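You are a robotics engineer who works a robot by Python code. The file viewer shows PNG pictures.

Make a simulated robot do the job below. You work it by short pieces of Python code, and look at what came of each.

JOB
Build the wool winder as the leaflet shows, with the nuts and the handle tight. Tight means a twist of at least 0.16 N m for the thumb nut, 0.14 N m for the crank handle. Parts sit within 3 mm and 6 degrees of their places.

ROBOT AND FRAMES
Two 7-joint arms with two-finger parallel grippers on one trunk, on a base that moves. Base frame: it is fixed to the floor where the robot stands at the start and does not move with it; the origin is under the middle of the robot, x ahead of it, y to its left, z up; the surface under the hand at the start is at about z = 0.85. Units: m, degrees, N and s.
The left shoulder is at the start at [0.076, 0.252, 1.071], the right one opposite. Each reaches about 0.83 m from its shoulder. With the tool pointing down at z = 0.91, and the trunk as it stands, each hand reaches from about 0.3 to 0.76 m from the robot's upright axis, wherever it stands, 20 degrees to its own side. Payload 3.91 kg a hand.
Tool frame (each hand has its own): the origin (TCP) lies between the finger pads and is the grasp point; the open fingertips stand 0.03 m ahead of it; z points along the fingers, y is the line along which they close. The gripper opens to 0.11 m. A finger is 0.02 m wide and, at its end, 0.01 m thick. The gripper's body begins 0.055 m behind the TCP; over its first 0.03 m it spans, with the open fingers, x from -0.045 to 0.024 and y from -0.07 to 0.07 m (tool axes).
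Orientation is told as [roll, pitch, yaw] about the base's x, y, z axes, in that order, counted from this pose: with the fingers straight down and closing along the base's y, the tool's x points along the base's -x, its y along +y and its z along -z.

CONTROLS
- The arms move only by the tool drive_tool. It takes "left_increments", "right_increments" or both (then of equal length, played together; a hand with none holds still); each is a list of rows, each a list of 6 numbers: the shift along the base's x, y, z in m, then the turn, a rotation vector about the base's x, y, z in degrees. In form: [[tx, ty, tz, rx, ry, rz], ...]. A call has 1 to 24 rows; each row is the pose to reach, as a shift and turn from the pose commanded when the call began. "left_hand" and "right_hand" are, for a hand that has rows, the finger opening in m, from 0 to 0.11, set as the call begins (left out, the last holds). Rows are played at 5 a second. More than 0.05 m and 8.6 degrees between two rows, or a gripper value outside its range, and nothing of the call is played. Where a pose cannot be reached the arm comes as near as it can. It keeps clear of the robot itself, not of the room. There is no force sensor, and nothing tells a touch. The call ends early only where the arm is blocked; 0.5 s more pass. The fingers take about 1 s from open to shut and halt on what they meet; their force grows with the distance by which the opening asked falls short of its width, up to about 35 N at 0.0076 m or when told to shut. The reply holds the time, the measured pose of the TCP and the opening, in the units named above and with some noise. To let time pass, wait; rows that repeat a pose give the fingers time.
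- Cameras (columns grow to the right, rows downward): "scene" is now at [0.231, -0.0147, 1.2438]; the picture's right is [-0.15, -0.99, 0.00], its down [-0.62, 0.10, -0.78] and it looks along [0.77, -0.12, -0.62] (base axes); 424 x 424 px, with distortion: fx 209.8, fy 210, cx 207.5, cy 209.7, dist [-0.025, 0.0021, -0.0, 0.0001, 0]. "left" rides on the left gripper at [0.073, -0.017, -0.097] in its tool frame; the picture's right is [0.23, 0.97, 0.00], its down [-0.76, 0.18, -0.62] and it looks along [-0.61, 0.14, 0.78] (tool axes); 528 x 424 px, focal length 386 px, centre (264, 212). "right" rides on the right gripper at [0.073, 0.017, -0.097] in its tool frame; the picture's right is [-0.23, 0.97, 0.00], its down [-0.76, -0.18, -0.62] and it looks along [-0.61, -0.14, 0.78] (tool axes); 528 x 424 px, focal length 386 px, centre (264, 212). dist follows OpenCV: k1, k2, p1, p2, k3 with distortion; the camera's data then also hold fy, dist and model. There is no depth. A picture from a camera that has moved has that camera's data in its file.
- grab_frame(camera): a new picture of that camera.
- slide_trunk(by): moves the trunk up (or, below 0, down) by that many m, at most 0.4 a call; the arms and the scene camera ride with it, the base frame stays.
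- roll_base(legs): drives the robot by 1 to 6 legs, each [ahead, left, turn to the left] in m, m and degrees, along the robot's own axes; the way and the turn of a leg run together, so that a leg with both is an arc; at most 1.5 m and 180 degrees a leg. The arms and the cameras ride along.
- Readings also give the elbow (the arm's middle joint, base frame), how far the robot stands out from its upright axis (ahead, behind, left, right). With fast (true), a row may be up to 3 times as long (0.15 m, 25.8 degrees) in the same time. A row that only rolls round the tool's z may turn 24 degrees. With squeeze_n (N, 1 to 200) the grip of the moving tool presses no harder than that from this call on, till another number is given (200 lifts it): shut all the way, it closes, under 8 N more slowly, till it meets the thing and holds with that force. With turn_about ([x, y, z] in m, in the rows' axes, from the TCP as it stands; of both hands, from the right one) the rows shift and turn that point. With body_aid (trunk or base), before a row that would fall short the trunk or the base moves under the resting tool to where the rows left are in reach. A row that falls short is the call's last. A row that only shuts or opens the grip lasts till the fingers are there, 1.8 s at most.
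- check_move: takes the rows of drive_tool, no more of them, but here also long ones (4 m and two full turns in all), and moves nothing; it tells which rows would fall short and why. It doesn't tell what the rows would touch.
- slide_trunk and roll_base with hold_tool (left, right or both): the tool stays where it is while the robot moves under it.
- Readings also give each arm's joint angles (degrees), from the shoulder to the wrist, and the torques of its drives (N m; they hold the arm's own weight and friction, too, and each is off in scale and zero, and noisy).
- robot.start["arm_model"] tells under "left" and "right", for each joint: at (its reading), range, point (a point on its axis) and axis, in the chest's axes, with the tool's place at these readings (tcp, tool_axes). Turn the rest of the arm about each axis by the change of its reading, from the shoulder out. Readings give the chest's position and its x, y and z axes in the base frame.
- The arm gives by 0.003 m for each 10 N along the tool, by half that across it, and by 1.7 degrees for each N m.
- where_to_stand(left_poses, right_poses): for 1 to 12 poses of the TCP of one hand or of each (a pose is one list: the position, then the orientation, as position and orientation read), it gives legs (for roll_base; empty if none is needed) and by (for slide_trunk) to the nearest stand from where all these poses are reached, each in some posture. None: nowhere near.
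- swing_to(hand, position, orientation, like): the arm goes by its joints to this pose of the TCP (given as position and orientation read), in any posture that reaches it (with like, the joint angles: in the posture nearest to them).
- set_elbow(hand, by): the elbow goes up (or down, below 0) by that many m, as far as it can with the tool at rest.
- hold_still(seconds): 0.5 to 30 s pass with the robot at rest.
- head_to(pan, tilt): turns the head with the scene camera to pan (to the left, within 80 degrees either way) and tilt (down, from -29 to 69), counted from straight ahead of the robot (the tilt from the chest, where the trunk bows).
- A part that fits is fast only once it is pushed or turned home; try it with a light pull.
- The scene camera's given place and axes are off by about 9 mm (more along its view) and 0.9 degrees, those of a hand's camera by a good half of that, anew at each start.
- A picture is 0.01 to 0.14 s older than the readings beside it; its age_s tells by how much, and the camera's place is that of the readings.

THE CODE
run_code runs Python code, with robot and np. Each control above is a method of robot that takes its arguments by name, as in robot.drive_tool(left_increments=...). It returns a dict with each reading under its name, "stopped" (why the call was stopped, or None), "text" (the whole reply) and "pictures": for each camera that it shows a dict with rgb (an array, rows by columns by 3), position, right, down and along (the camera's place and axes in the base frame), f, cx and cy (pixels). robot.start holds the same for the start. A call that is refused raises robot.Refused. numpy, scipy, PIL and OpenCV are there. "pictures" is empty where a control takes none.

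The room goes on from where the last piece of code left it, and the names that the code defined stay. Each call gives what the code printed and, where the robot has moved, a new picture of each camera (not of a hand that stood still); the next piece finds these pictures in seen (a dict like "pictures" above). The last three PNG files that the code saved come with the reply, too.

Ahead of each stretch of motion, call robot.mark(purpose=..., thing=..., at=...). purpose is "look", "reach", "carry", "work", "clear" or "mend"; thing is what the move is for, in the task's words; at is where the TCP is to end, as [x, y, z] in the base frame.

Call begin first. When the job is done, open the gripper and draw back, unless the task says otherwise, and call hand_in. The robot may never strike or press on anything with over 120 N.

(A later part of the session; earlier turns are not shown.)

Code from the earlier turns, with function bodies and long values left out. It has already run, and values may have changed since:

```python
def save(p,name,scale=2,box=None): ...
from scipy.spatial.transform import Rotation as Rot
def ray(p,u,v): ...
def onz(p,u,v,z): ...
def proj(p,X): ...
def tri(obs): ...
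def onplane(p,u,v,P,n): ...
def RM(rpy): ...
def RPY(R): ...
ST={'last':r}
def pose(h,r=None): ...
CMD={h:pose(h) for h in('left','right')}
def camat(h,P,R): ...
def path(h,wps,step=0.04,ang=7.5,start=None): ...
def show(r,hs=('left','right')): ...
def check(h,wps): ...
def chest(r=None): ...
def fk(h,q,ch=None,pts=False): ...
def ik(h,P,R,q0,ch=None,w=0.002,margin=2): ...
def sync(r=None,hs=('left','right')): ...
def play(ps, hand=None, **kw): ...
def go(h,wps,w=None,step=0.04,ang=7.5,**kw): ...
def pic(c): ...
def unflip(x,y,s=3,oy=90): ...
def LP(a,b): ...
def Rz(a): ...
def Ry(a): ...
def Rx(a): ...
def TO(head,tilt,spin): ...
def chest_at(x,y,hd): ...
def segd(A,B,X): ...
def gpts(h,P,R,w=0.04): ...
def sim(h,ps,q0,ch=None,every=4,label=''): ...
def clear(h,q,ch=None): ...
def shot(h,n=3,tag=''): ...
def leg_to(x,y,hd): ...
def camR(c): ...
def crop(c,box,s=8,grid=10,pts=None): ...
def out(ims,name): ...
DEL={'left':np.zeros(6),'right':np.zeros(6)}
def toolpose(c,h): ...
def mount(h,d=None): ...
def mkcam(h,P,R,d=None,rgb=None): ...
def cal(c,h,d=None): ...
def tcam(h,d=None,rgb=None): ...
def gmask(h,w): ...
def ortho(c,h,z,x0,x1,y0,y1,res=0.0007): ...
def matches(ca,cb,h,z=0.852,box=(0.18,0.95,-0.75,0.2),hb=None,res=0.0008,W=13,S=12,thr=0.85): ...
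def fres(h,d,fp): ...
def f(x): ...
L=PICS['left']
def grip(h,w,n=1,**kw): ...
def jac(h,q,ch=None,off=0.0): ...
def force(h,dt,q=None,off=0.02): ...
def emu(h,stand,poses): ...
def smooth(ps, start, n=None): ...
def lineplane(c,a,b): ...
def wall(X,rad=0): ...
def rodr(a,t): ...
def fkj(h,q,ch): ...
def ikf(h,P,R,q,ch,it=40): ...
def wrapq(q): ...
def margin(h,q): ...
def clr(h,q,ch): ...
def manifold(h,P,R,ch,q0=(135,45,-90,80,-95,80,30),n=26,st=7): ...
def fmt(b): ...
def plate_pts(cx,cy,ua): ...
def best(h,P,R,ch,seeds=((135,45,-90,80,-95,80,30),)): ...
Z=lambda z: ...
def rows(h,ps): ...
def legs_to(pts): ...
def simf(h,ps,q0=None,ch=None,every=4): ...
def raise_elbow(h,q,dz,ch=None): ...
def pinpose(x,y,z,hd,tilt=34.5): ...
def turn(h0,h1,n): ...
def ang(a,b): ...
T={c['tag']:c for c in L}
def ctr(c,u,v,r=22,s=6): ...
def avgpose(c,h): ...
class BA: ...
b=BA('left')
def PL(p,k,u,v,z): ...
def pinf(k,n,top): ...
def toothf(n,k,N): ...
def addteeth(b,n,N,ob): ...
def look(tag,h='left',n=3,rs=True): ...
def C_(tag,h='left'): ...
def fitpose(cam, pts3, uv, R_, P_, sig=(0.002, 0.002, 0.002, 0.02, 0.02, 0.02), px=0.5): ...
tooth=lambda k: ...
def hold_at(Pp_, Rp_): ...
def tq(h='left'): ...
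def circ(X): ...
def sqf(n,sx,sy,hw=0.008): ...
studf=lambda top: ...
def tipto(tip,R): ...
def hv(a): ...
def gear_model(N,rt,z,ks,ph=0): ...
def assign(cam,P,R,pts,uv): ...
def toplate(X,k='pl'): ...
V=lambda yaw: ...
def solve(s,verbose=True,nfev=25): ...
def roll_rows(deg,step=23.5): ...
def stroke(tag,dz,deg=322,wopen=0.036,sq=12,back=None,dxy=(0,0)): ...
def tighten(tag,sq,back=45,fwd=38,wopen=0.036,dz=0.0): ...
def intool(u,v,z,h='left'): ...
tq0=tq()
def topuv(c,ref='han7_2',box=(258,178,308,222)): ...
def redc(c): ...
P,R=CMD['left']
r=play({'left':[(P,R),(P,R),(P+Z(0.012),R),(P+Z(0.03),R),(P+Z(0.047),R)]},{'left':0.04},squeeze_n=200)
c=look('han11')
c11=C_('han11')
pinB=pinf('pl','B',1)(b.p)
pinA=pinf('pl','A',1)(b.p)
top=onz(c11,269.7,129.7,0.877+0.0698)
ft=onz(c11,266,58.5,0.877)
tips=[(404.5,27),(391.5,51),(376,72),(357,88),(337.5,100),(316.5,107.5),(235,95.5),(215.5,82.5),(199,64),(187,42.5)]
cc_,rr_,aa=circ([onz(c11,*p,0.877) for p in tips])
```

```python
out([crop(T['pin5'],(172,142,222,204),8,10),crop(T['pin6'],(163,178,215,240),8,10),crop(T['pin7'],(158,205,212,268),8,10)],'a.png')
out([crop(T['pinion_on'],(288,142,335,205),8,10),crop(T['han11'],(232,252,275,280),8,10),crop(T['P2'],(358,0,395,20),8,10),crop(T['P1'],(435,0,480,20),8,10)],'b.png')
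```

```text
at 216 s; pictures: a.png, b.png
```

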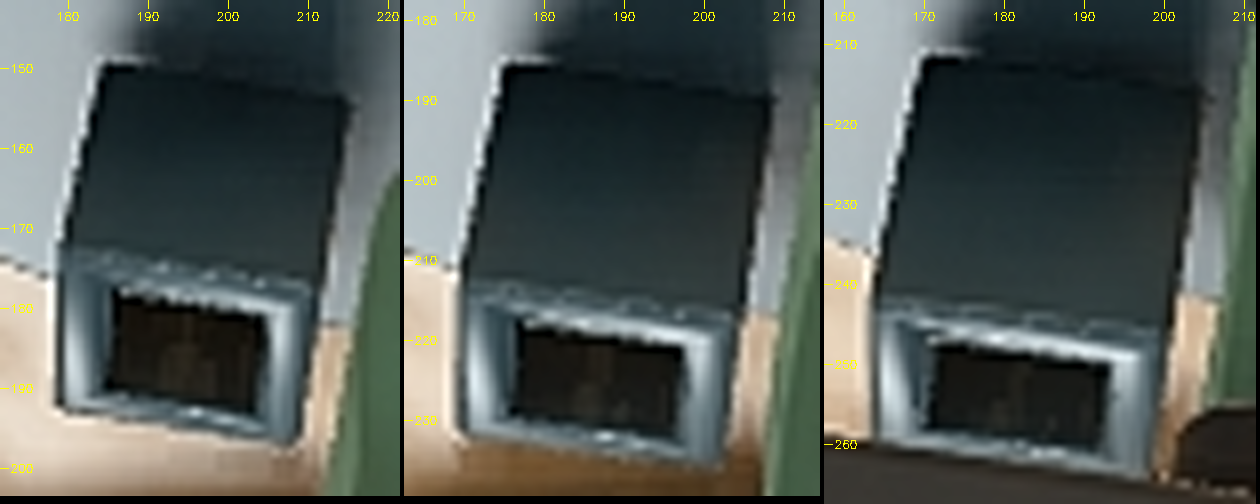

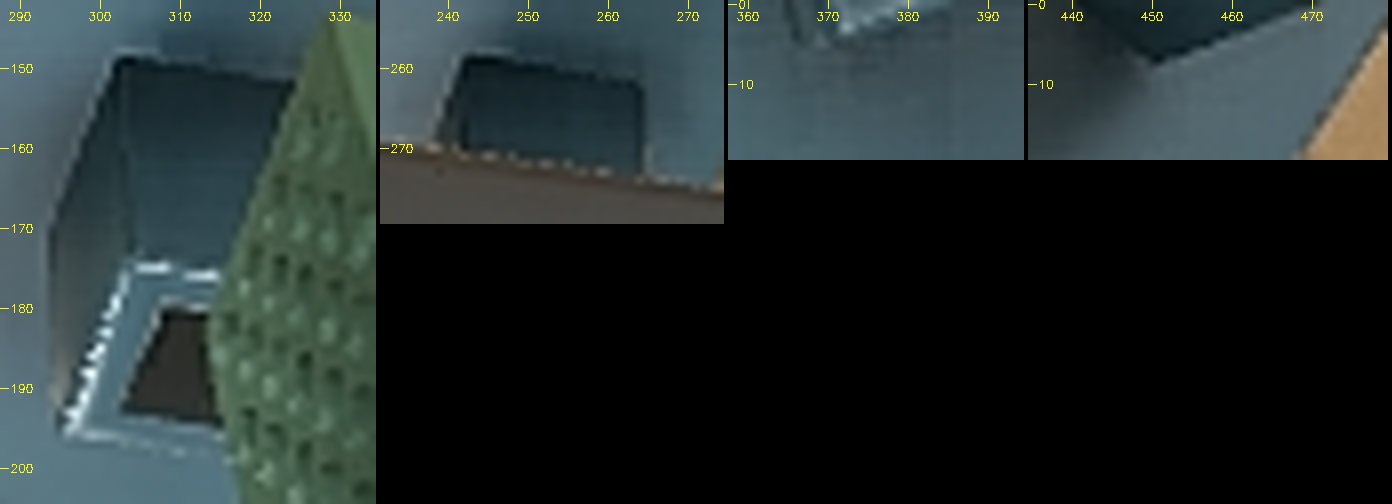

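```python
b.var('sock',[0.113,0.033,0.140,-0.035,0.010,0.886,0.8655])
def sockf(w,su,sv,top):
    return lambda p:PL(p,'pl',p['sock'][0 if w=='T' else 2]+su*p['sock'][4],p['sock'][1 if w=='T' else 3]+sv*p['sock'][4],p['sock'][5 if top else 6])
for t,w,ob in[('pin5','S',[(-1,-1,0,184.3,148.7),(-1,1,0,215.2,153.7),(-1,-1,1,178.7,172.5),(-1,1,1,211.5,177.3),(1,1,1,208.7,197.3),(1,-1,1,178.3,192.7)]),
  ('pin6','S',[(-1,-1,0,174.6,185),(-1,1,0,208.7,189.7),(-1,-1,1,169.2,212.3),(-1,1,1,205,217),(1,1,1,202.3,236),(1,-1,1,169.6,232)]),
  ('pin7','S',[(-1,-1,0,170,211.3),(-1,1,0,205.3,216),(-1,-1,1,163.6,241.3),(-1,1,1,201.3,246)]),
  ('pinion_on','T',[(-1,-1,0,302,148.5),(-1,-1,1,304,173.7),(1,-1,1,295,196)]),('han11','T',[(-1,-1,0,241.7,258.5),(-1,1,0,264.3,262)]),
  ('P2','T',[(1,1,1,240.5,74.5),(1,-1,1,276,62.5),(-1,-1,1,287,98.5),(-1,1,1,253,111)]),('P1','S',[(-1,-1,0,450.5,8)])]:
    for su,sv,top,u,v in ob: b.add(t,sockf(w,su,sv,top),u,v,0.7)
b.add('han11',pinf('pl','A',1),301,7,0.5);b.add('han11',pinf('pl','B',1),246,177.2,0.5)
b.add('han6',pinf('pl','A',1),178.6,144.3,0.5);b.add('han6',pinf('pl','B',1),402.3,117,0.5);b.add('han6',pinf('pl','B',0),378.7,82,0.5)
b.add('han8_2',pinf('pl','A',1),358.7,57.5,0.5);b.add('nutA_on',pinf('pl','A',1),278.6,121.5,0.5)
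b.solve();b.pp('d','fing','pl','dim','sock','tb1','tb2','tt1','tt2','pose_han11','pose_han6')
cP=b.cam('P2');print('opening',[toplate(onz(cP,*p,b.p['sock'][5]-0.002)).round(4) for p in((249,80),(271,72),(279,95),(257,102))])
out([crop(T['han0'],(432,30,490,80),8,10),crop(T['han1'],(468,70,525,115),8,10),crop(T['nutA1'],(425,235,480,278),8,10)],'a.png')
out([crop(T['LL2'],(250,198,328,250),9,10),crop(T['start'],(15,85,100,145),8,10)],'b.png')
```

```text
rms 0.4677615944084002 bad []
d [  1.77  -8.86  -7.36 -19.07  -0.1    3.5 ] +- [0.3  0.24 0.57 1.17 1.25 1.2 ]
fing [ 9.57  0.93 -0.32] +- [0.12 0.15 0.48]
pl [ 680.33 -325.04 1153.58] +- [0.21 0.24 1.96]
dim [ 96.08  56.04 867.67  39.64  30.05] +- [0.1  0.09 0.62 0.34 0.27]
sock [120.59  35.91 148.83 -35.48  10.14 885.1  864.19] +- [0.46 0.46 0.6  0.31 0.08 0.69 0.74]
tb1 [515.66 -71.75 866.01] +- [0.5  0.44 0.89]
tb2 [513.38 -82.85 865.54] +- [0.5  0.45 0.89]
tt1 [617.89 -91.52 864.98] +- [0.4  0.38 0.8 ]
tt2 [ 615.72 -102.86  865.33] +- [0.47 0.48 0.96]
pose_han11 [ 0.55  0.4   0.32  0.54 -0.27 -0.27] +- [0.28 0.31 0.49 1.27 1.28 1.2 ]
pose_han6 [ 0.32 -0.61  0.08 -0.23 -0.22 -0.22] +- [0.31 0.3  0.42 1.27 1.28 1.24]
opening [array([0.1265, 0.0429, 0.8831]), array([0.1266, 0.0301, 0.8831]), array([0.1139, 0.0298, 0.8831]), array([0.1141, 0.0427, 0.8831])]
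at 216 s; pictures: a.png, b.png
```

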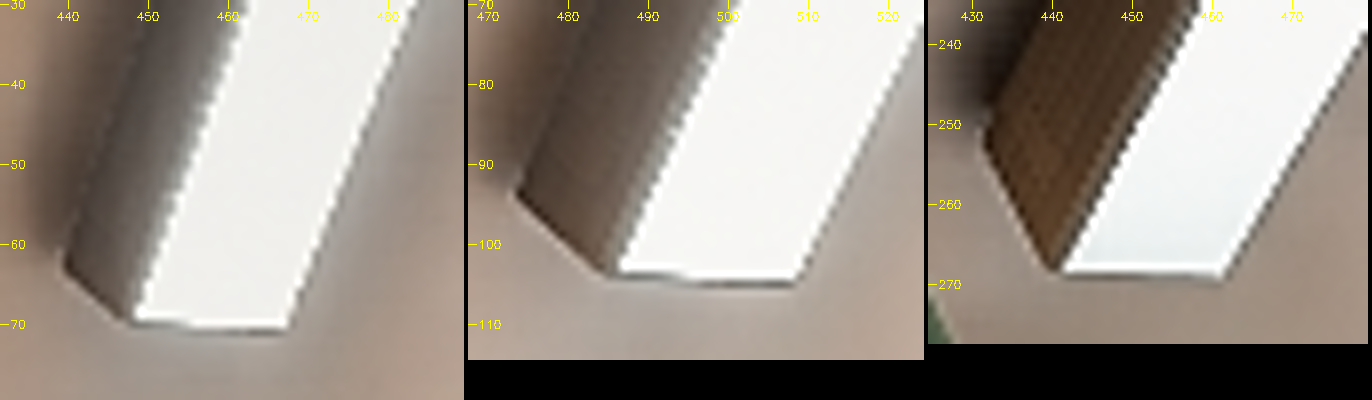

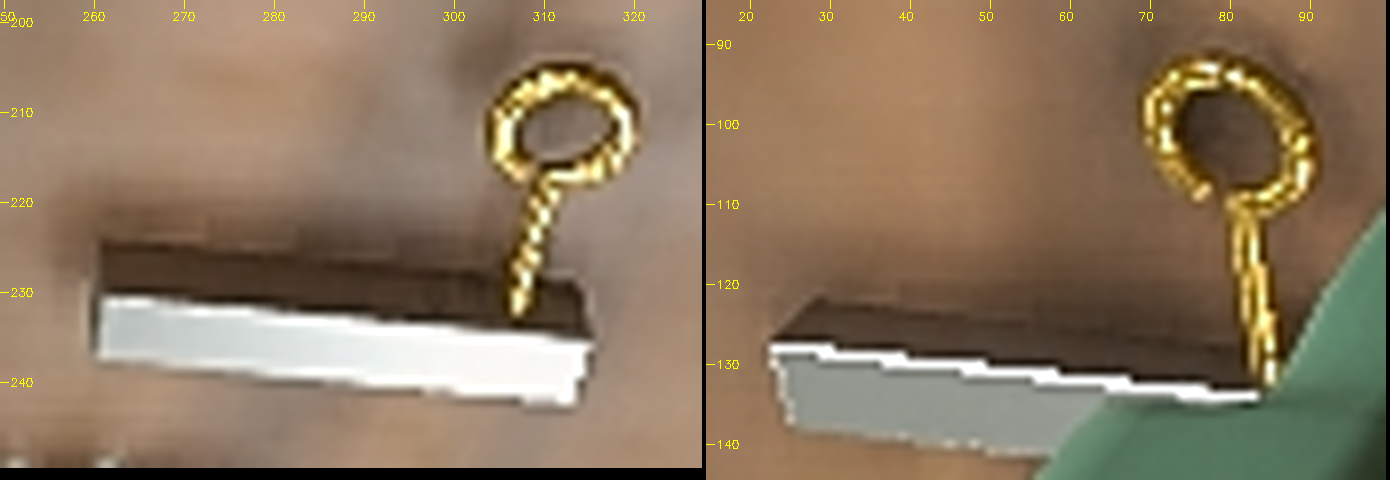

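```python
DEL['left']=b.p['d'].copy();UA=np.degrees(b.p['pl'][2])
ST_=PL(b.p,'pl',*b.p['sock'][:2],0);SS_=PL(b.p,'pl',*b.p['sock'][2:4],0);zSock=b.p['sock'][5];print(ST_,SS_,zSock)
cl=b.cam('LL2');sp=[onz(cl,*p,0.866) for p in((260.5,230.3),(260,237.7),(315.5,235.5),(314,243))];print(np.array(sp).round(4))
cs_=b.cam('start');print(onz(cs_,22.3,127,0.866),onz(cs_,25,138,0.866),'wire root',onz(cs_,85.3,132.5,0.860),onz(cl,307,232.5,0.860),'eye',onz(cs_,80,101.5,0.86),onz(cl,312.3,211,0.86))
def frame(a,e): a=np.array(a,float);e=np.array(e,float);return np.stack([e,np.cross(a,e),a],1)   # columns: eye, up-face n, axis a
TB=np.array([0.5145,-0.0773,0.860]);FT=frame(hv(-11),hv(79));FT2=frame([0,0,1],hv(UA-90))
SB=np.r_[(sp[0]+sp[1])[:2]/2,0.860];aS=ang((sp[0]+sp[1])/2,(sp[2]+sp[3])/2);FS=frame(hv(aS),hv(aS+90));FS2=frame([0,0,1],hv(UA+90));print(SB,aS,np.linalg.norm((sp[0]+sp[1])/2-(sp[2]+sp[3])/2))
def postgrasp(B,F,Lg,th,spin):
    R=TO(ang([0,0],-F[:2,2]),th,spin);tip=B+F[:,2]*Lg+Z(-0.006+0.0018+0.01*np.sin(np.radians(th)));P=tip-0.03*R[:,2]
    return (P,R),(R.T@(B-P),R.T@F)
for stand in[(-0.035,-0.33,-33),(-0.03,-0.30,-30)]:
    ch=chest_at(*stand);print(stand)
    for th in(33,40):
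        g,HELD=postgrasp(TB,FT,0.05,th,0);print(' tall pick',th,fmt(best('left',*g,ch)));print('   place',fmt(best('left',*hold_at(ST_+Z(0.887),FT2),ch)))
    for th in(35,45):
        g,HELD=postgrasp(SB,FS,0.035,th,0);print(' short pick',th,fmt(best('left',*g,ch)));print('   place',fmt(best('left',*hold_at(SS_+Z(0.887),FS2),ch)))
    for nm,P,R in[('white',(0.752,-0.066,0.90),V(160)),('nut2',(0.469,-0.041,0.888),V(160)),('cone',(0.543,0.106,0.95),V(90))]: print(' ',nm,fmt(best('left',np.array(P),R,ch)))
```

```text
[ 0.6964 -0.2002  0.    ] [ 0.7731 -0.2033  0.    ] 0.8851005754906169
[[ 0.6865 -0.0814  0.866 ]
 [ 0.6979 -0.0795  0.866 ]
 [ 0.681  -0.0165  0.866 ]
 [ 0.693  -0.0145  0.866 ]]
[ 0.6874 -0.0806  0.866 ] [ 0.6989 -0.0799  0.866 ] wire root [ 0.6843 -0.0261  0.86  ] [ 0.6836 -0.0254  0.86  ] eye [ 0.653  -0.0291  0.86  ] [ 0.651  -0.0291  0.86  ]
[ 0.6922 -0.0805  0.86  ] 94.57339827987167 0.06519047680329175
(-0.035, -0.33, -33)
 tall pick 33 score 0.73 margin 7 j6 leaf 0.257 wall 0.082 E [0.42 0.05 1.11] q [ 151   75 -131   83  -66  108   27]
   place score 1.66 margin 17 j6 leaf 0.268 wall 0.145 E [ 0.47 -0.02  1.09] q [ 135   62 -124   41  -15   98 -107]
 tall pick 40 score 0.62 margin 6 j3 leaf 0.150 wall 0.205 E [ 0.47 -0.21  1.21] q [152  19 141  76  11  85 -27]
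   place score 2.05 margin 20 j6 leaf 0.272 wall 0.139 E [ 0.46 -0.01  1.11] q [ 140   64 -125   46  -23   95 -103]
 short pick 35 score 0.66 margin 22 j6 leaf 0.282 wall 0.037 E [0.37 0.09 0.99] q [ 40  75  11  66 -78  93 106]
   place score 1.41 margin 14 j3 leaf 0.100 wall 0.285 E [ 0.49 -0.16  1.14] q [ 140   36 -133   64 -109   98  122]
 short pick 45 score 0.35 margin 36 j6 leaf 0.282 wall 0.018 E [0.37 0.1  1.05] q [ 32  87  -7  61 -44  79  92]
   place score 1.81 margin 18 j3 leaf 0.117 wall 0.277 E [ 0.49 -0.14  1.15] q [ 141   39 -129   63 -104   96  118]
  white score 2.47 margin 25 j3 leaf 0.276 wall 0.127 E [0.45 0.   1.11] q [ 143   66 -122   55  -76   84   -1]
  nut2 score 1.44 margin 14 j4 leaf 0.275 wall 0.083 E [0.25 0.14 1.2 ] q [ 72 123 -58 130 -78  65  25]
  cone score 0.62 margin 14 j2 leaf 0.282 wall 0.031 E [0.27 0.08 1.28] q [ 48 133 -57  97 -46  60 -91]
(-0.03, -0.3, -30)
 tall pick 33 score 1.15 margin 11 j6 leaf 0.257 wall 0.075 E [0.44 0.06 1.12] q [ 148   66 -131   82  -61  104   29]
   place score 2.06 margin 21 j6 leaf 0.299 wall 0.121 E [0.47 0.01 1.1 ] q [ 134   57 -122   43  -14   94 -104]
 tall pick 40 score 0.71 margin 7 j6 leaf 0.257 wall 0.096 E [0.45 0.04 1.12] q [ 144   62 -133   75  -56  108   26]
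   place score 2.36 margin 24 j3 leaf 0.295 wall 0.118 E [0.46 0.01 1.11] q [ 138   57 -123   47  -21   91 -101]
 short pick 35 score 0.24 margin 21 j6 leaf 0.312 wall 0.014 E [0.38 0.11 0.97] q [ 55  69   1  71 -84  94 112]
   place score 1.46 margin 15 j3 leaf 0.098 wall 0.245 E [ 0.49 -0.16  1.13] q [ 137   26 -132   55 -105   98  120]
 short pick 45 score 0.06 margin 26 j6 leaf 0.312 wall 0.003 E [0.37 0.12 0.98] q [ 50  71   0  67 -71  89 105]
   place score 1.87 margin 19 j3 leaf 0.115 wall 0.245 E [ 0.49 -0.14  1.14] q [ 139   29 -128   55 -101   95  117]
  white score 2.20 margin 25 j3 leaf 0.306 wall 0.110 E [0.46 0.02 1.12] q [ 141   59 -122   55  -73   83    2]
  nut2 score 1.26 margin 13 j4 leaf 0.275 wall 0.077 E [0.28 0.16 1.21] q [ 56 119 -41 131 -78  63  32]
  cone score 0.62 margin 13 j2 leaf 0.312 wall 0.031 E [0.27 0.11 1.29] q [ 42 134 -47 102 -46  58 -84]
at 216 s; pictures: none, as the robot has not moved
```

```python
gT,HELD=postgrasp(TB,FT,0.05,35,0)
robot.mark(purpose="reach", thing="tall guide post", at=gT[0].round(4).tolist())
r=robot.roll_base(legs=legs_to([(-0.028,-0.30,-28)]));sync(r);show(r,['left']);print(r['robot x, y, heading'])
c=look('tall_a')
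pre=(gT[0]-0.04*gT[1][:,2]+Z(0.015),gT[1])
wps=[((0.625,-0.125,0.975),TO(150,15,-25)),pre]
ps=path('left',wps,ang=8.4);simf('left',ps+path('left',[gT],start=pre),every=3);print(check('left',wps+[gT]))
out([crop(c,(0,0,528,300),2,20,proj(C_('tall_a'),[sockf(w,su,sv,1)(b.p) for w in'TS' for su in(1,-1) for sv in(1,-1)]))],'a.png')
```

```text
t 217.9 stopped None
left [0.6732, -0.1983, 0.9966] [0.0, 0.4, 73.8] w 0.0401 q [122.0, 55.2, -72.3, 79.0, -92.8, 108.1, -54.4] tq [14.69, -0.54, 7.73, 1.29, 0.25, -0.2, 0.03] el [0.4697, 0.0157, 1.0914]
[-0.0245, -0.2974, -28.8]
tall_a at [ 0.6732 -0.1982  0.9965] minus cmd mm [-0.   0.1 -0.1] deg [0.04 0.05 0.06] w 0.0401
2 [ 0.653 -0.167  0.987] [121  58 -73  82 -91 113 -32]  m 2 j6 leaf 0.199 wall 0.097 [0.461 0.03  1.089]
5 [ 0.632 -0.135  0.978] [120  62 -74  84 -88 117 -11]  m -2 j6 leaf 0.215 wall 0.078 [0.452 0.048 1.085]
8 [ 0.618 -0.115  0.961] [118  62 -76  80 -84 122   9]  m -7 j6 leaf 0.236 wall 0.075 [0.451 0.051 1.078]
11 [ 0.607 -0.1    0.941] [116  62 -78  75 -78 125  28]  m -10 j6 leaf 0.253 wall 0.075 [0.452 0.05  1.069]
14 [ 0.58  -0.09   0.886] [109  66 -79  80 -75 118  35]  m -3 j6 leaf 0.257 wall 0.055 [0.438 0.07  1.051]
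every row is in reach
at 218 s; pictures: scene, right, left, a.png
```

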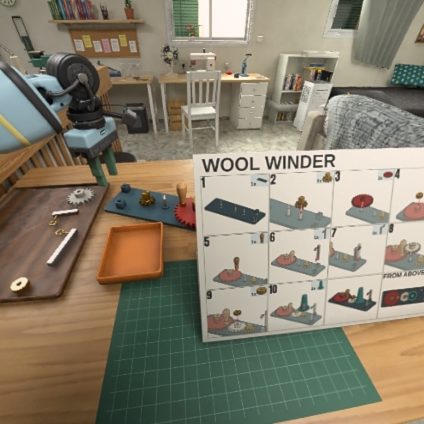

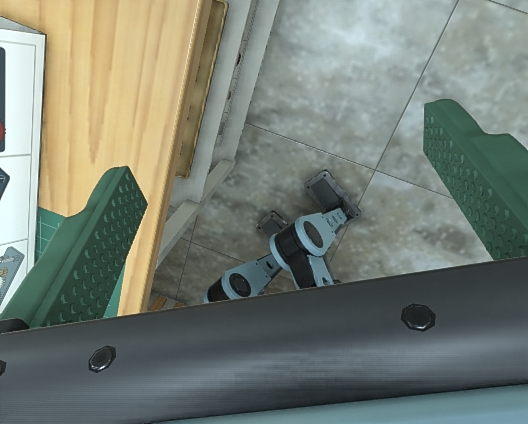

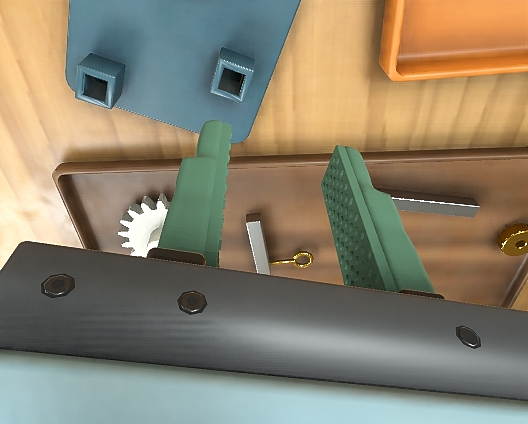

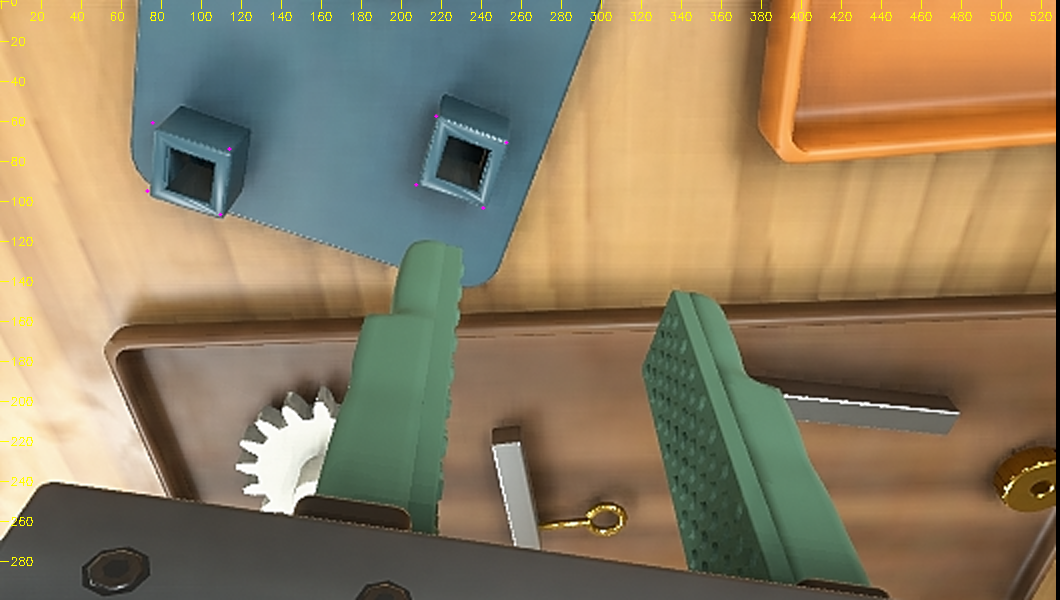

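```python
r=play({'left':ps},{'left':0.032});show(r,['left']);print(clear('left',r['left_joint angles']))
c=look('tall0');ct0=C_('tall0')
def boxpts(B,F,Ln,hw=0.006): return np.array([B+F@np.array([x,y,z]) for z in(0,Ln) for x in(-hw,hw) for y in(-hw,hw)])
out([crop(c,(170,0,400,200),5,10,proj(ct0,boxpts(TB,FT,0.1042)))],'a.png')
out([crop(T['tall_a'],(68,46,132,116),9,10),crop(T['tall_a'],(200,42,262,110),9,10)],'b.png')
out([crop(T['tall_a'],(238,206,322,278),8,10),crop(T['tall_a'],(455,190,528,262),8,10)],'c.png')
```

```text
t 220.9 stopped None
left [0.602, -0.0958, 0.9347] [0.0, -35.2, 169.0] w 0.0318 q [137.4, 61.2, -114.6, 73.0, -63.0, 113.9, 29.3] tq [13.11, -3.48, 7.32, -0.95, 0.49, 0.44, 0.02] el [0.4507, 0.0491, 1.1228]
leaf 0.259 wall 0.088 table 0.094 E [0.451, 0.049, 1.123]
tall0 at [ 0.6026 -0.0956  0.9347] minus cmd mm [-0.4 -1.1  0.8] deg [0.01 0.17 0.04] w 0.0318
at 221 s; pictures: scene, left, a.png, b.png, c.png
```

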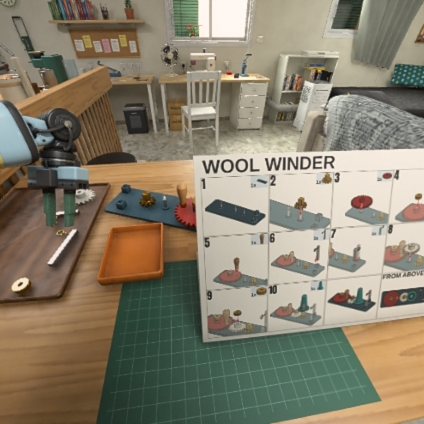

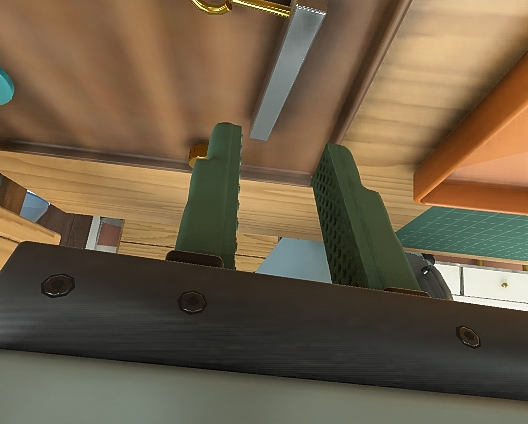

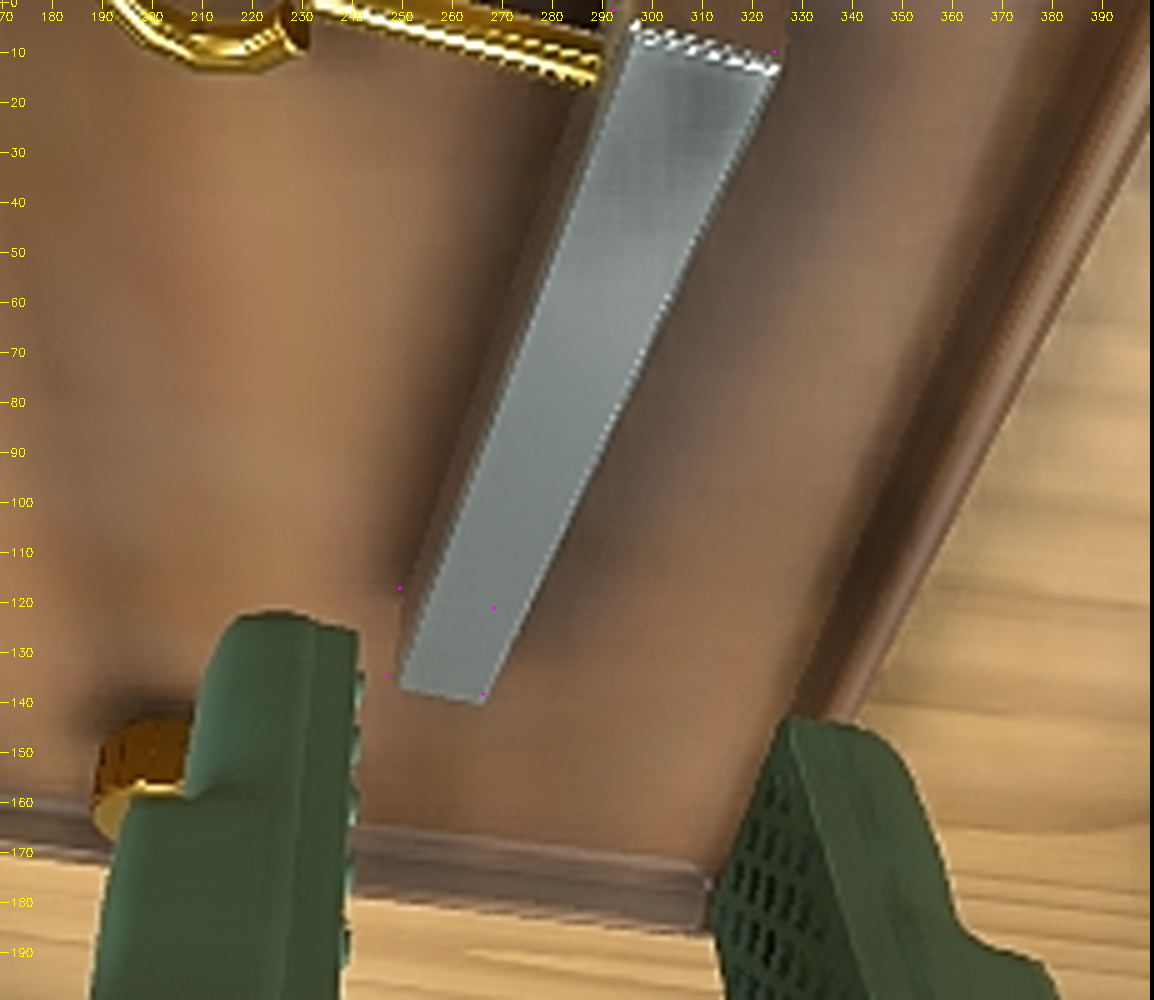

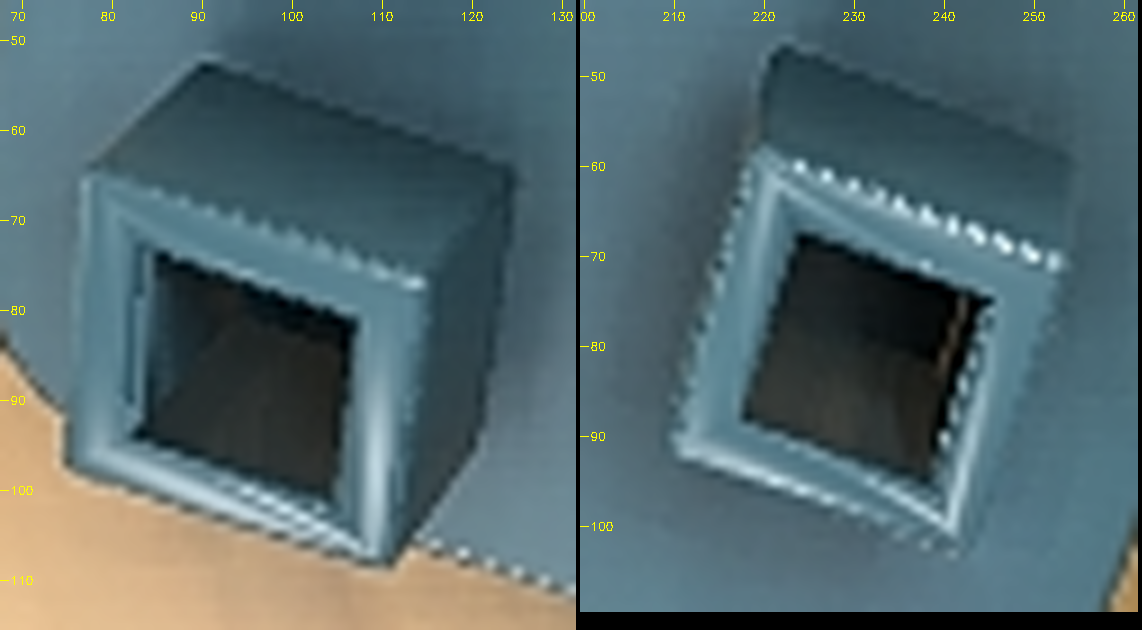

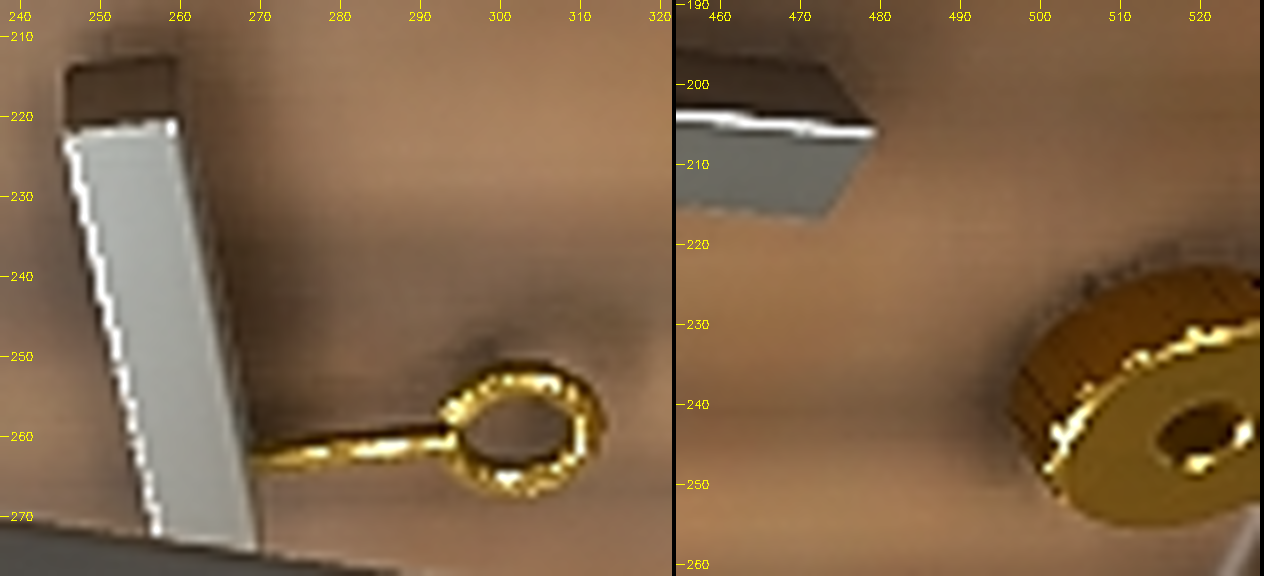

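```python
for w,ob in[('S',[(-1,-1,0,90.3,52),(-1,1,0,124.7,64.3),(-1,-1,1,76.7,64),(-1,1,1,115,76.7),(1,1,1,111,109),(1,-1,1,74.5,97.5)]),('T',[(-1,-1,0,221.3,46),(-1,1,0,254.5,59),(-1,-1,1,218.7,57.7),(-1,1,1,253.8,70.5),(1,1,1,242,103.5),(1,-1,1,209.5,92)])]:
    for su,sv,top,u,v in ob: b.add('tall_a',sockf(w,su,sv,top),u,v,0.7)
b.add('tall0','tt1',295.3,4.5,0.8);b.add('tall0','tt2',326,12.5,0.8);b.add('tall0','tb1',249.2,137,0.8);b.add('tall0','tb2',266.3,140.3,0.8)
b.add('tall_a','tb2',479.7,205.5,0.8);b.add('tall_a','tb1',473.3,217,0.8);b.add('tall_a','nut2',521,244,0.7)
b.add('han0','tb1',447.5,69.7,0.8);b.add('han0','tb2',467.7,71,0.8);b.add('han1','tb1',485.3,104,0.8);b.add('han1','tb2',509,105.3,0.8);b.add('han0','nut2',385.5,154,0.7);b.add('han1','nut2',406.3,197.3,0.7)
for n,ob in dict(sb1=[('LL2',260.5,230.3),('start',22.3,127),('tall_a',260,220)],sb2=[('LL2',260,237.7),('start',25,138),('tall_a',245.3,222)]).items():
    for t,u,v in ob: b.add(t,n,u,v,0.7)
b.extra.append(lambda p,ct,cams:np.array([p[n][2]-p['tb1'][2] for n in('tb2','tt1','tt2','sb1','sb2')])/3e-4)
b.solve();b.pp('d','fing','pl','dim','sock','tb1','tb2','tt1','tt2','sb1','sb2','nut2','pose_tall0','pose_tall_a')
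```

```text
rms 0.47925793858883475 bad [('P1', 450.5, 8, [0.7, -2.7])]
d [  1.86  -8.93  -7.87 -19.31   0.51   3.73] +- [0.27 0.22 0.53 1.03 1.14 1.03]
fing [ 9.59  1.02 -0.49] +- [0.12 0.15 0.47]
pl [ 680.31 -324.99 1153.65] +- [0.2  0.23 1.82]
dim [ 96.11  56.08 868.06  39.53  30.05] +- [0.11 0.1  0.59 0.34 0.27]
sock [120.36  36.08 150.06 -35.64  10.19 884.78 863.68] +- [0.4  0.34 0.48 0.31 0.06 0.62 0.66]
tb1 [515.52 -71.87 865.91] +- [0.35 0.31 0.55]
tb2 [513.38 -82.89 865.91] +- [0.35 0.32 0.57]
tt1 [617.94 -91.66 865.75] +- [0.33 0.31 0.57]
tt2 [ 615.76 -103.    865.89] +- [0.38 0.34 0.58]
sb1 [687.11 -81.26 865.86] +- [0.48 0.5  0.6 ]
sb2 [698.73 -80.11 865.89] +- [0.48 0.51 0.6 ]
nut2 [468.24 -40.64 868.5 ] +- [0.41 0.35 0.7 ]
pose_tall0 [ 0.37  0.81 -0.89  0.15 -0.48  0.  ] +- [0.53 0.32 0.53 1.29 1.3  1.26]
pose_tall_a [ 0.43 -0.38  0.25  0.24  0.13 -0.89] +- [0.29 0.34 0.41 1.24 1.19 1.14]
at 221 s; pictures: none, as the robot has not moved
```

```python
DEL['left']=b.p['d'].copy();UA=np.degrees(b.p['pl'][2]);cc=b.cam('tall0');CMD['left']=(cc['P'],cc['R'])
ST_=PL(b.p,'pl',*b.p['sock'][:2],0);SS_=PL(b.p,'pl',*b.p['sock'][2:4],0);zSock=b.p['sock'][5]
TB=(b.p['tb1']+b.p['tb2'])/2-Z(0.0058);aT=ang((b.p['tb1']+b.p['tb2'])/2,(b.p['tt1']+b.p['tt2'])/2);FT=frame(hv(aT),hv(aT+90));FT2=frame([0,0,1],hv(UA-90));print(TB,aT,ST_)
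gT,HELD=postgrasp(TB+Z(0.0004),FT,0.05,35,0)
r=go('left',[(gT[0]-0.015*gT[1][:,2],gT[1],0.016),(*gT,0.008)],w=0.026);c=look('tall1')
ct1=C_('tall1');pp_=proj(ct1,TB+FT[:,2]*0.09+Z(0.0058));px=c['rgb'][int(pp_[1])-3:int(pp_[1])+4,int(pp_[0])-3:int(pp_[0])+4].mean((0,1));print(px)
if px[2]>0.85*px[0]:
    r=grip('left',0.0,squeeze_n=200);show(r,['left']);c=look('tall2',rs=False)
out([crop(x,(215,0,365,215),5,10,proj(mkcam('left',*x['avg']),boxpts(TB,FT,0.1042,0.0057))) for x in L[-2:]],'a.png')
```

```text
[ 0.5145 -0.0774  0.8601] -11.024490133595316 [ 0.6961 -0.2003  0.    ]
tall1 at [ 0.5803 -0.0904  0.8859] minus cmd mm [-0.1 -0.2 -0.7] deg [0.07 0.17 0.09] w 0.0263
[85.3469 92.6939 88.6122]
t 222.8 stopped None
left [0.5799, -0.09, 0.8861] [0.0, -35.2, 169.1] w 0.0112 q [133.3, 64.8, -114.9, 80.0, -64.5, 107.7, 31.4] tq [11.9, -3.0, 7.71, -0.43, 0.52, 0.37, 0.0] el [0.4422, 0.0668, 1.1032]
tall2 at [ 0.5797 -0.0909  0.8861] minus cmd mm [-0.7 -0.5  0.3] deg [ 0.03 -0.05  0.03] w 0.0112
at 223 s; pictures: scene, left, a.png
```

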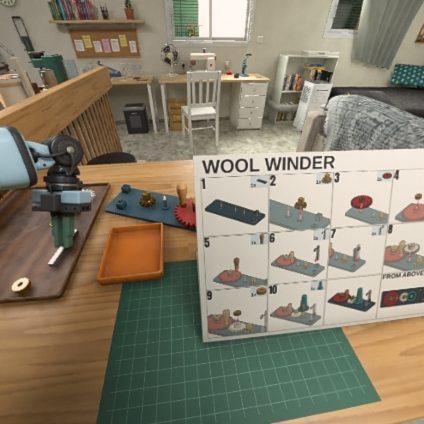

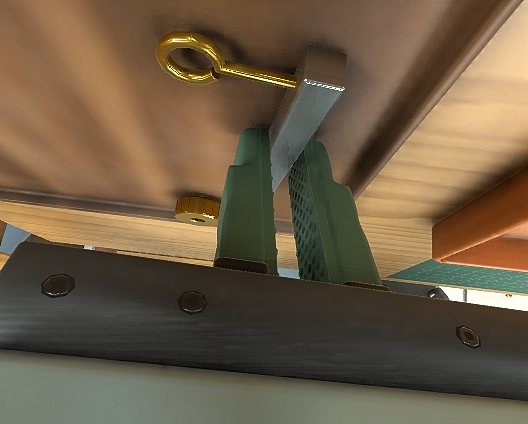

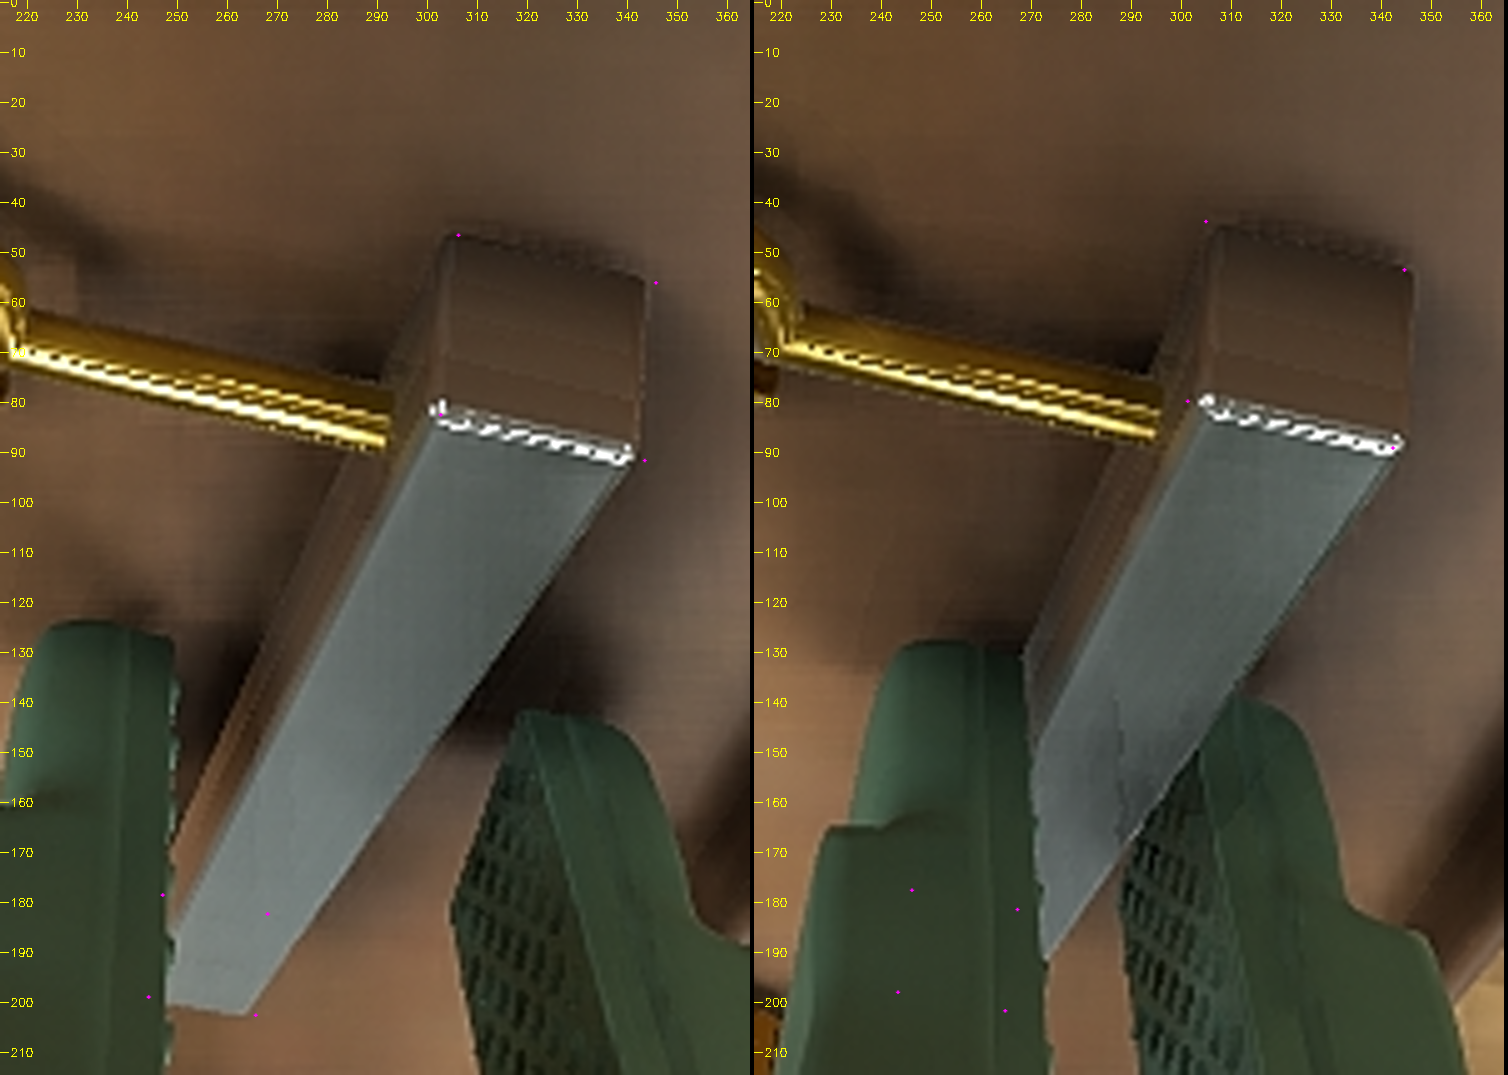

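```python
def heldpost(tag,B,F):
    Pt,Rt=T[tag]['avg'];p=Rt.T@(B-Pt);a=Rt.T@F[:,2];e=Rt.T@F[:,0];p[1]=0;a[1]=0;a/=np.linalg.norm(a);return p,frame(a,[0,np.sign(e[1]),0])
HELD=heldpost('tall2',TB,FT);print(HELD)
ct=tcam('left');print(proj(ct,[HELD[0]+HELD[1]@np.array([x,y,0.1042]) for x in(-.0058,.0058) for y in(-.0058,.0058)]))
tgt=hold_at(ST_+Z(zSock+0.018),FT2);fin=hold_at(ST_+Z(0.865),FT2)
robot.mark(purpose="carry", thing="tall guide post", at=fin[0].round(4).tolist())
P,R=CMD['left']
Rm=Rot.from_rotvec(Rot.from_matrix(tgt[1]@R.T).as_rotvec()*0.5).as_matrix()@R
wps=[(P+Z(0.04),R,0.02),((0.645,-0.13,0.985),Rm),(tgt[0]+[-0.004,0.006,0.015],tgt[1]),(*tgt,0.015)]
ps=path('left',wps,ang=8.2)
for p_,r_ in ps[::2]: print('foot',(p_+r_@HELD[0]).round(3),'eye',(p_+r_@(HELD[0]+HELD[1]@np.array([0.04,0,0.097]))).round(3))
simf('left',ps+[fin]);t=check('left',wps+[fin]);print(t,len(ps))
```

```text
(array([-0.0395,  0.    ,  0.0596]), array([[ 0.    , -0.5756,  0.8177],
       [-1.    , -0.    ,  0.    ],
       [ 0.    , -0.8177, -0.5756]]))
[[347.2105  53.6482]
 [345.022   89.8971]
 [306.8514  43.9766]
 [303.2861  80.5465]]
foot [ 0.515 -0.078  0.88 ] eye [ 0.618 -0.057  0.88 ]
foot [ 0.526 -0.08   0.903] eye [ 0.63  -0.068  0.906]
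foot [ 0.548 -0.086  0.908] eye [ 0.652 -0.091  0.921]
foot [ 0.572 -0.096  0.914] eye [ 0.672 -0.114  0.94 ]
foot [ 0.597 -0.109  0.921] eye [ 0.69  -0.137  0.961]
foot [ 0.621 -0.124  0.922] eye [ 0.703 -0.158  0.977]
foot [ 0.643 -0.143  0.917] eye [ 0.713 -0.177  0.987]
foot [ 0.664 -0.163  0.916] eye [ 0.721 -0.193  0.998]
foot [ 0.683 -0.184  0.916] eye [ 0.726 -0.206  1.009]
foot [ 0.694 -0.197  0.91 ] eye [ 0.731 -0.214  1.007]
3 [ 0.597 -0.1    0.941] [ 139   67 -110   81  -65  109   20]  m 6 j6 leaf 0.259 wall 0.064 [0.435 0.075 1.121]
7 [ 0.629 -0.12   0.97 ] [ 139   69 -104   79  -64  101   -7]  m 14 j6 leaf 0.255 wall 0.056 [0.429 0.084 1.122]
11 [ 0.659 -0.14   0.985] [135  69 -98  73 -56  93 -38]  m 22 j6 leaf 0.270 wall 0.052 [0.43  0.084 1.114]
15 [ 0.688 -0.16   0.985] [126  64 -92  59 -42  91 -74]  m 24 j6 leaf 0.295 wall 0.068 [0.446 0.061 1.097]
19 [ 0.707 -0.177  0.969] [120  57 -89  45 -36  96 -95]  m 19 j6 leaf 0.305 wall 0.103 [0.466 0.023 1.08 ]
20 [ 0.707 -0.177  0.932] [116  57 -89  44 -35  94 -98]  m 21 j6 leaf 0.307 wall 0.104 [0.467 0.021 1.065]
every row is in reach 20
at 223 s; pictures: scene
```

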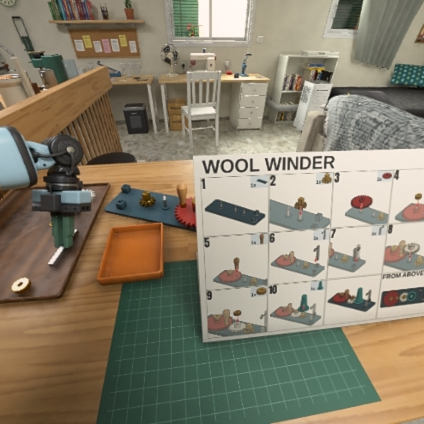

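```python
r=play({'left':ps});show(r,['left']);print(clear('left',r['left_joint angles']))
c=look('tall3');c3=C_('tall3')
pts=[sockf(w,su,sv,1)(b.p) for w in'TS' for su in(1,-1) for sv in(1,-1)]+[pinf('pl','B',1)(b.p),pinf('pl','B',0)(b.p)]
out([crop(c,(60,0,440,280),4,20,proj(c3,pts))],'a.png')
out([crop(T[t],(285,35,360,105),8,10) for t in('tall2','tall3')],'b.png')
```

```text
t 227.4 stopped None
left [0.7067, -0.1766, 0.9685] [-0.4, 55.1, 65.6] w 0.0111 q [120.0, 56.7, -88.0, 44.1, -36.3, 96.9, -94.7] tq [15.55, 0.69, 6.52, 1.09, 1.22, -0.19, 0.06] el [0.4675, 0.0225, 1.0766]
leaf 0.307 wall 0.104 table 0.114 E [0.467, 0.021, 1.077]
tall3 at [ 0.707  -0.1772  0.9694] minus cmd mm [ 0.4 -0.6  0. ] deg [-0.31 -0.08 -0.18] w 0.0111
at 227 s; pictures: scene, left, a.png, b.png
```

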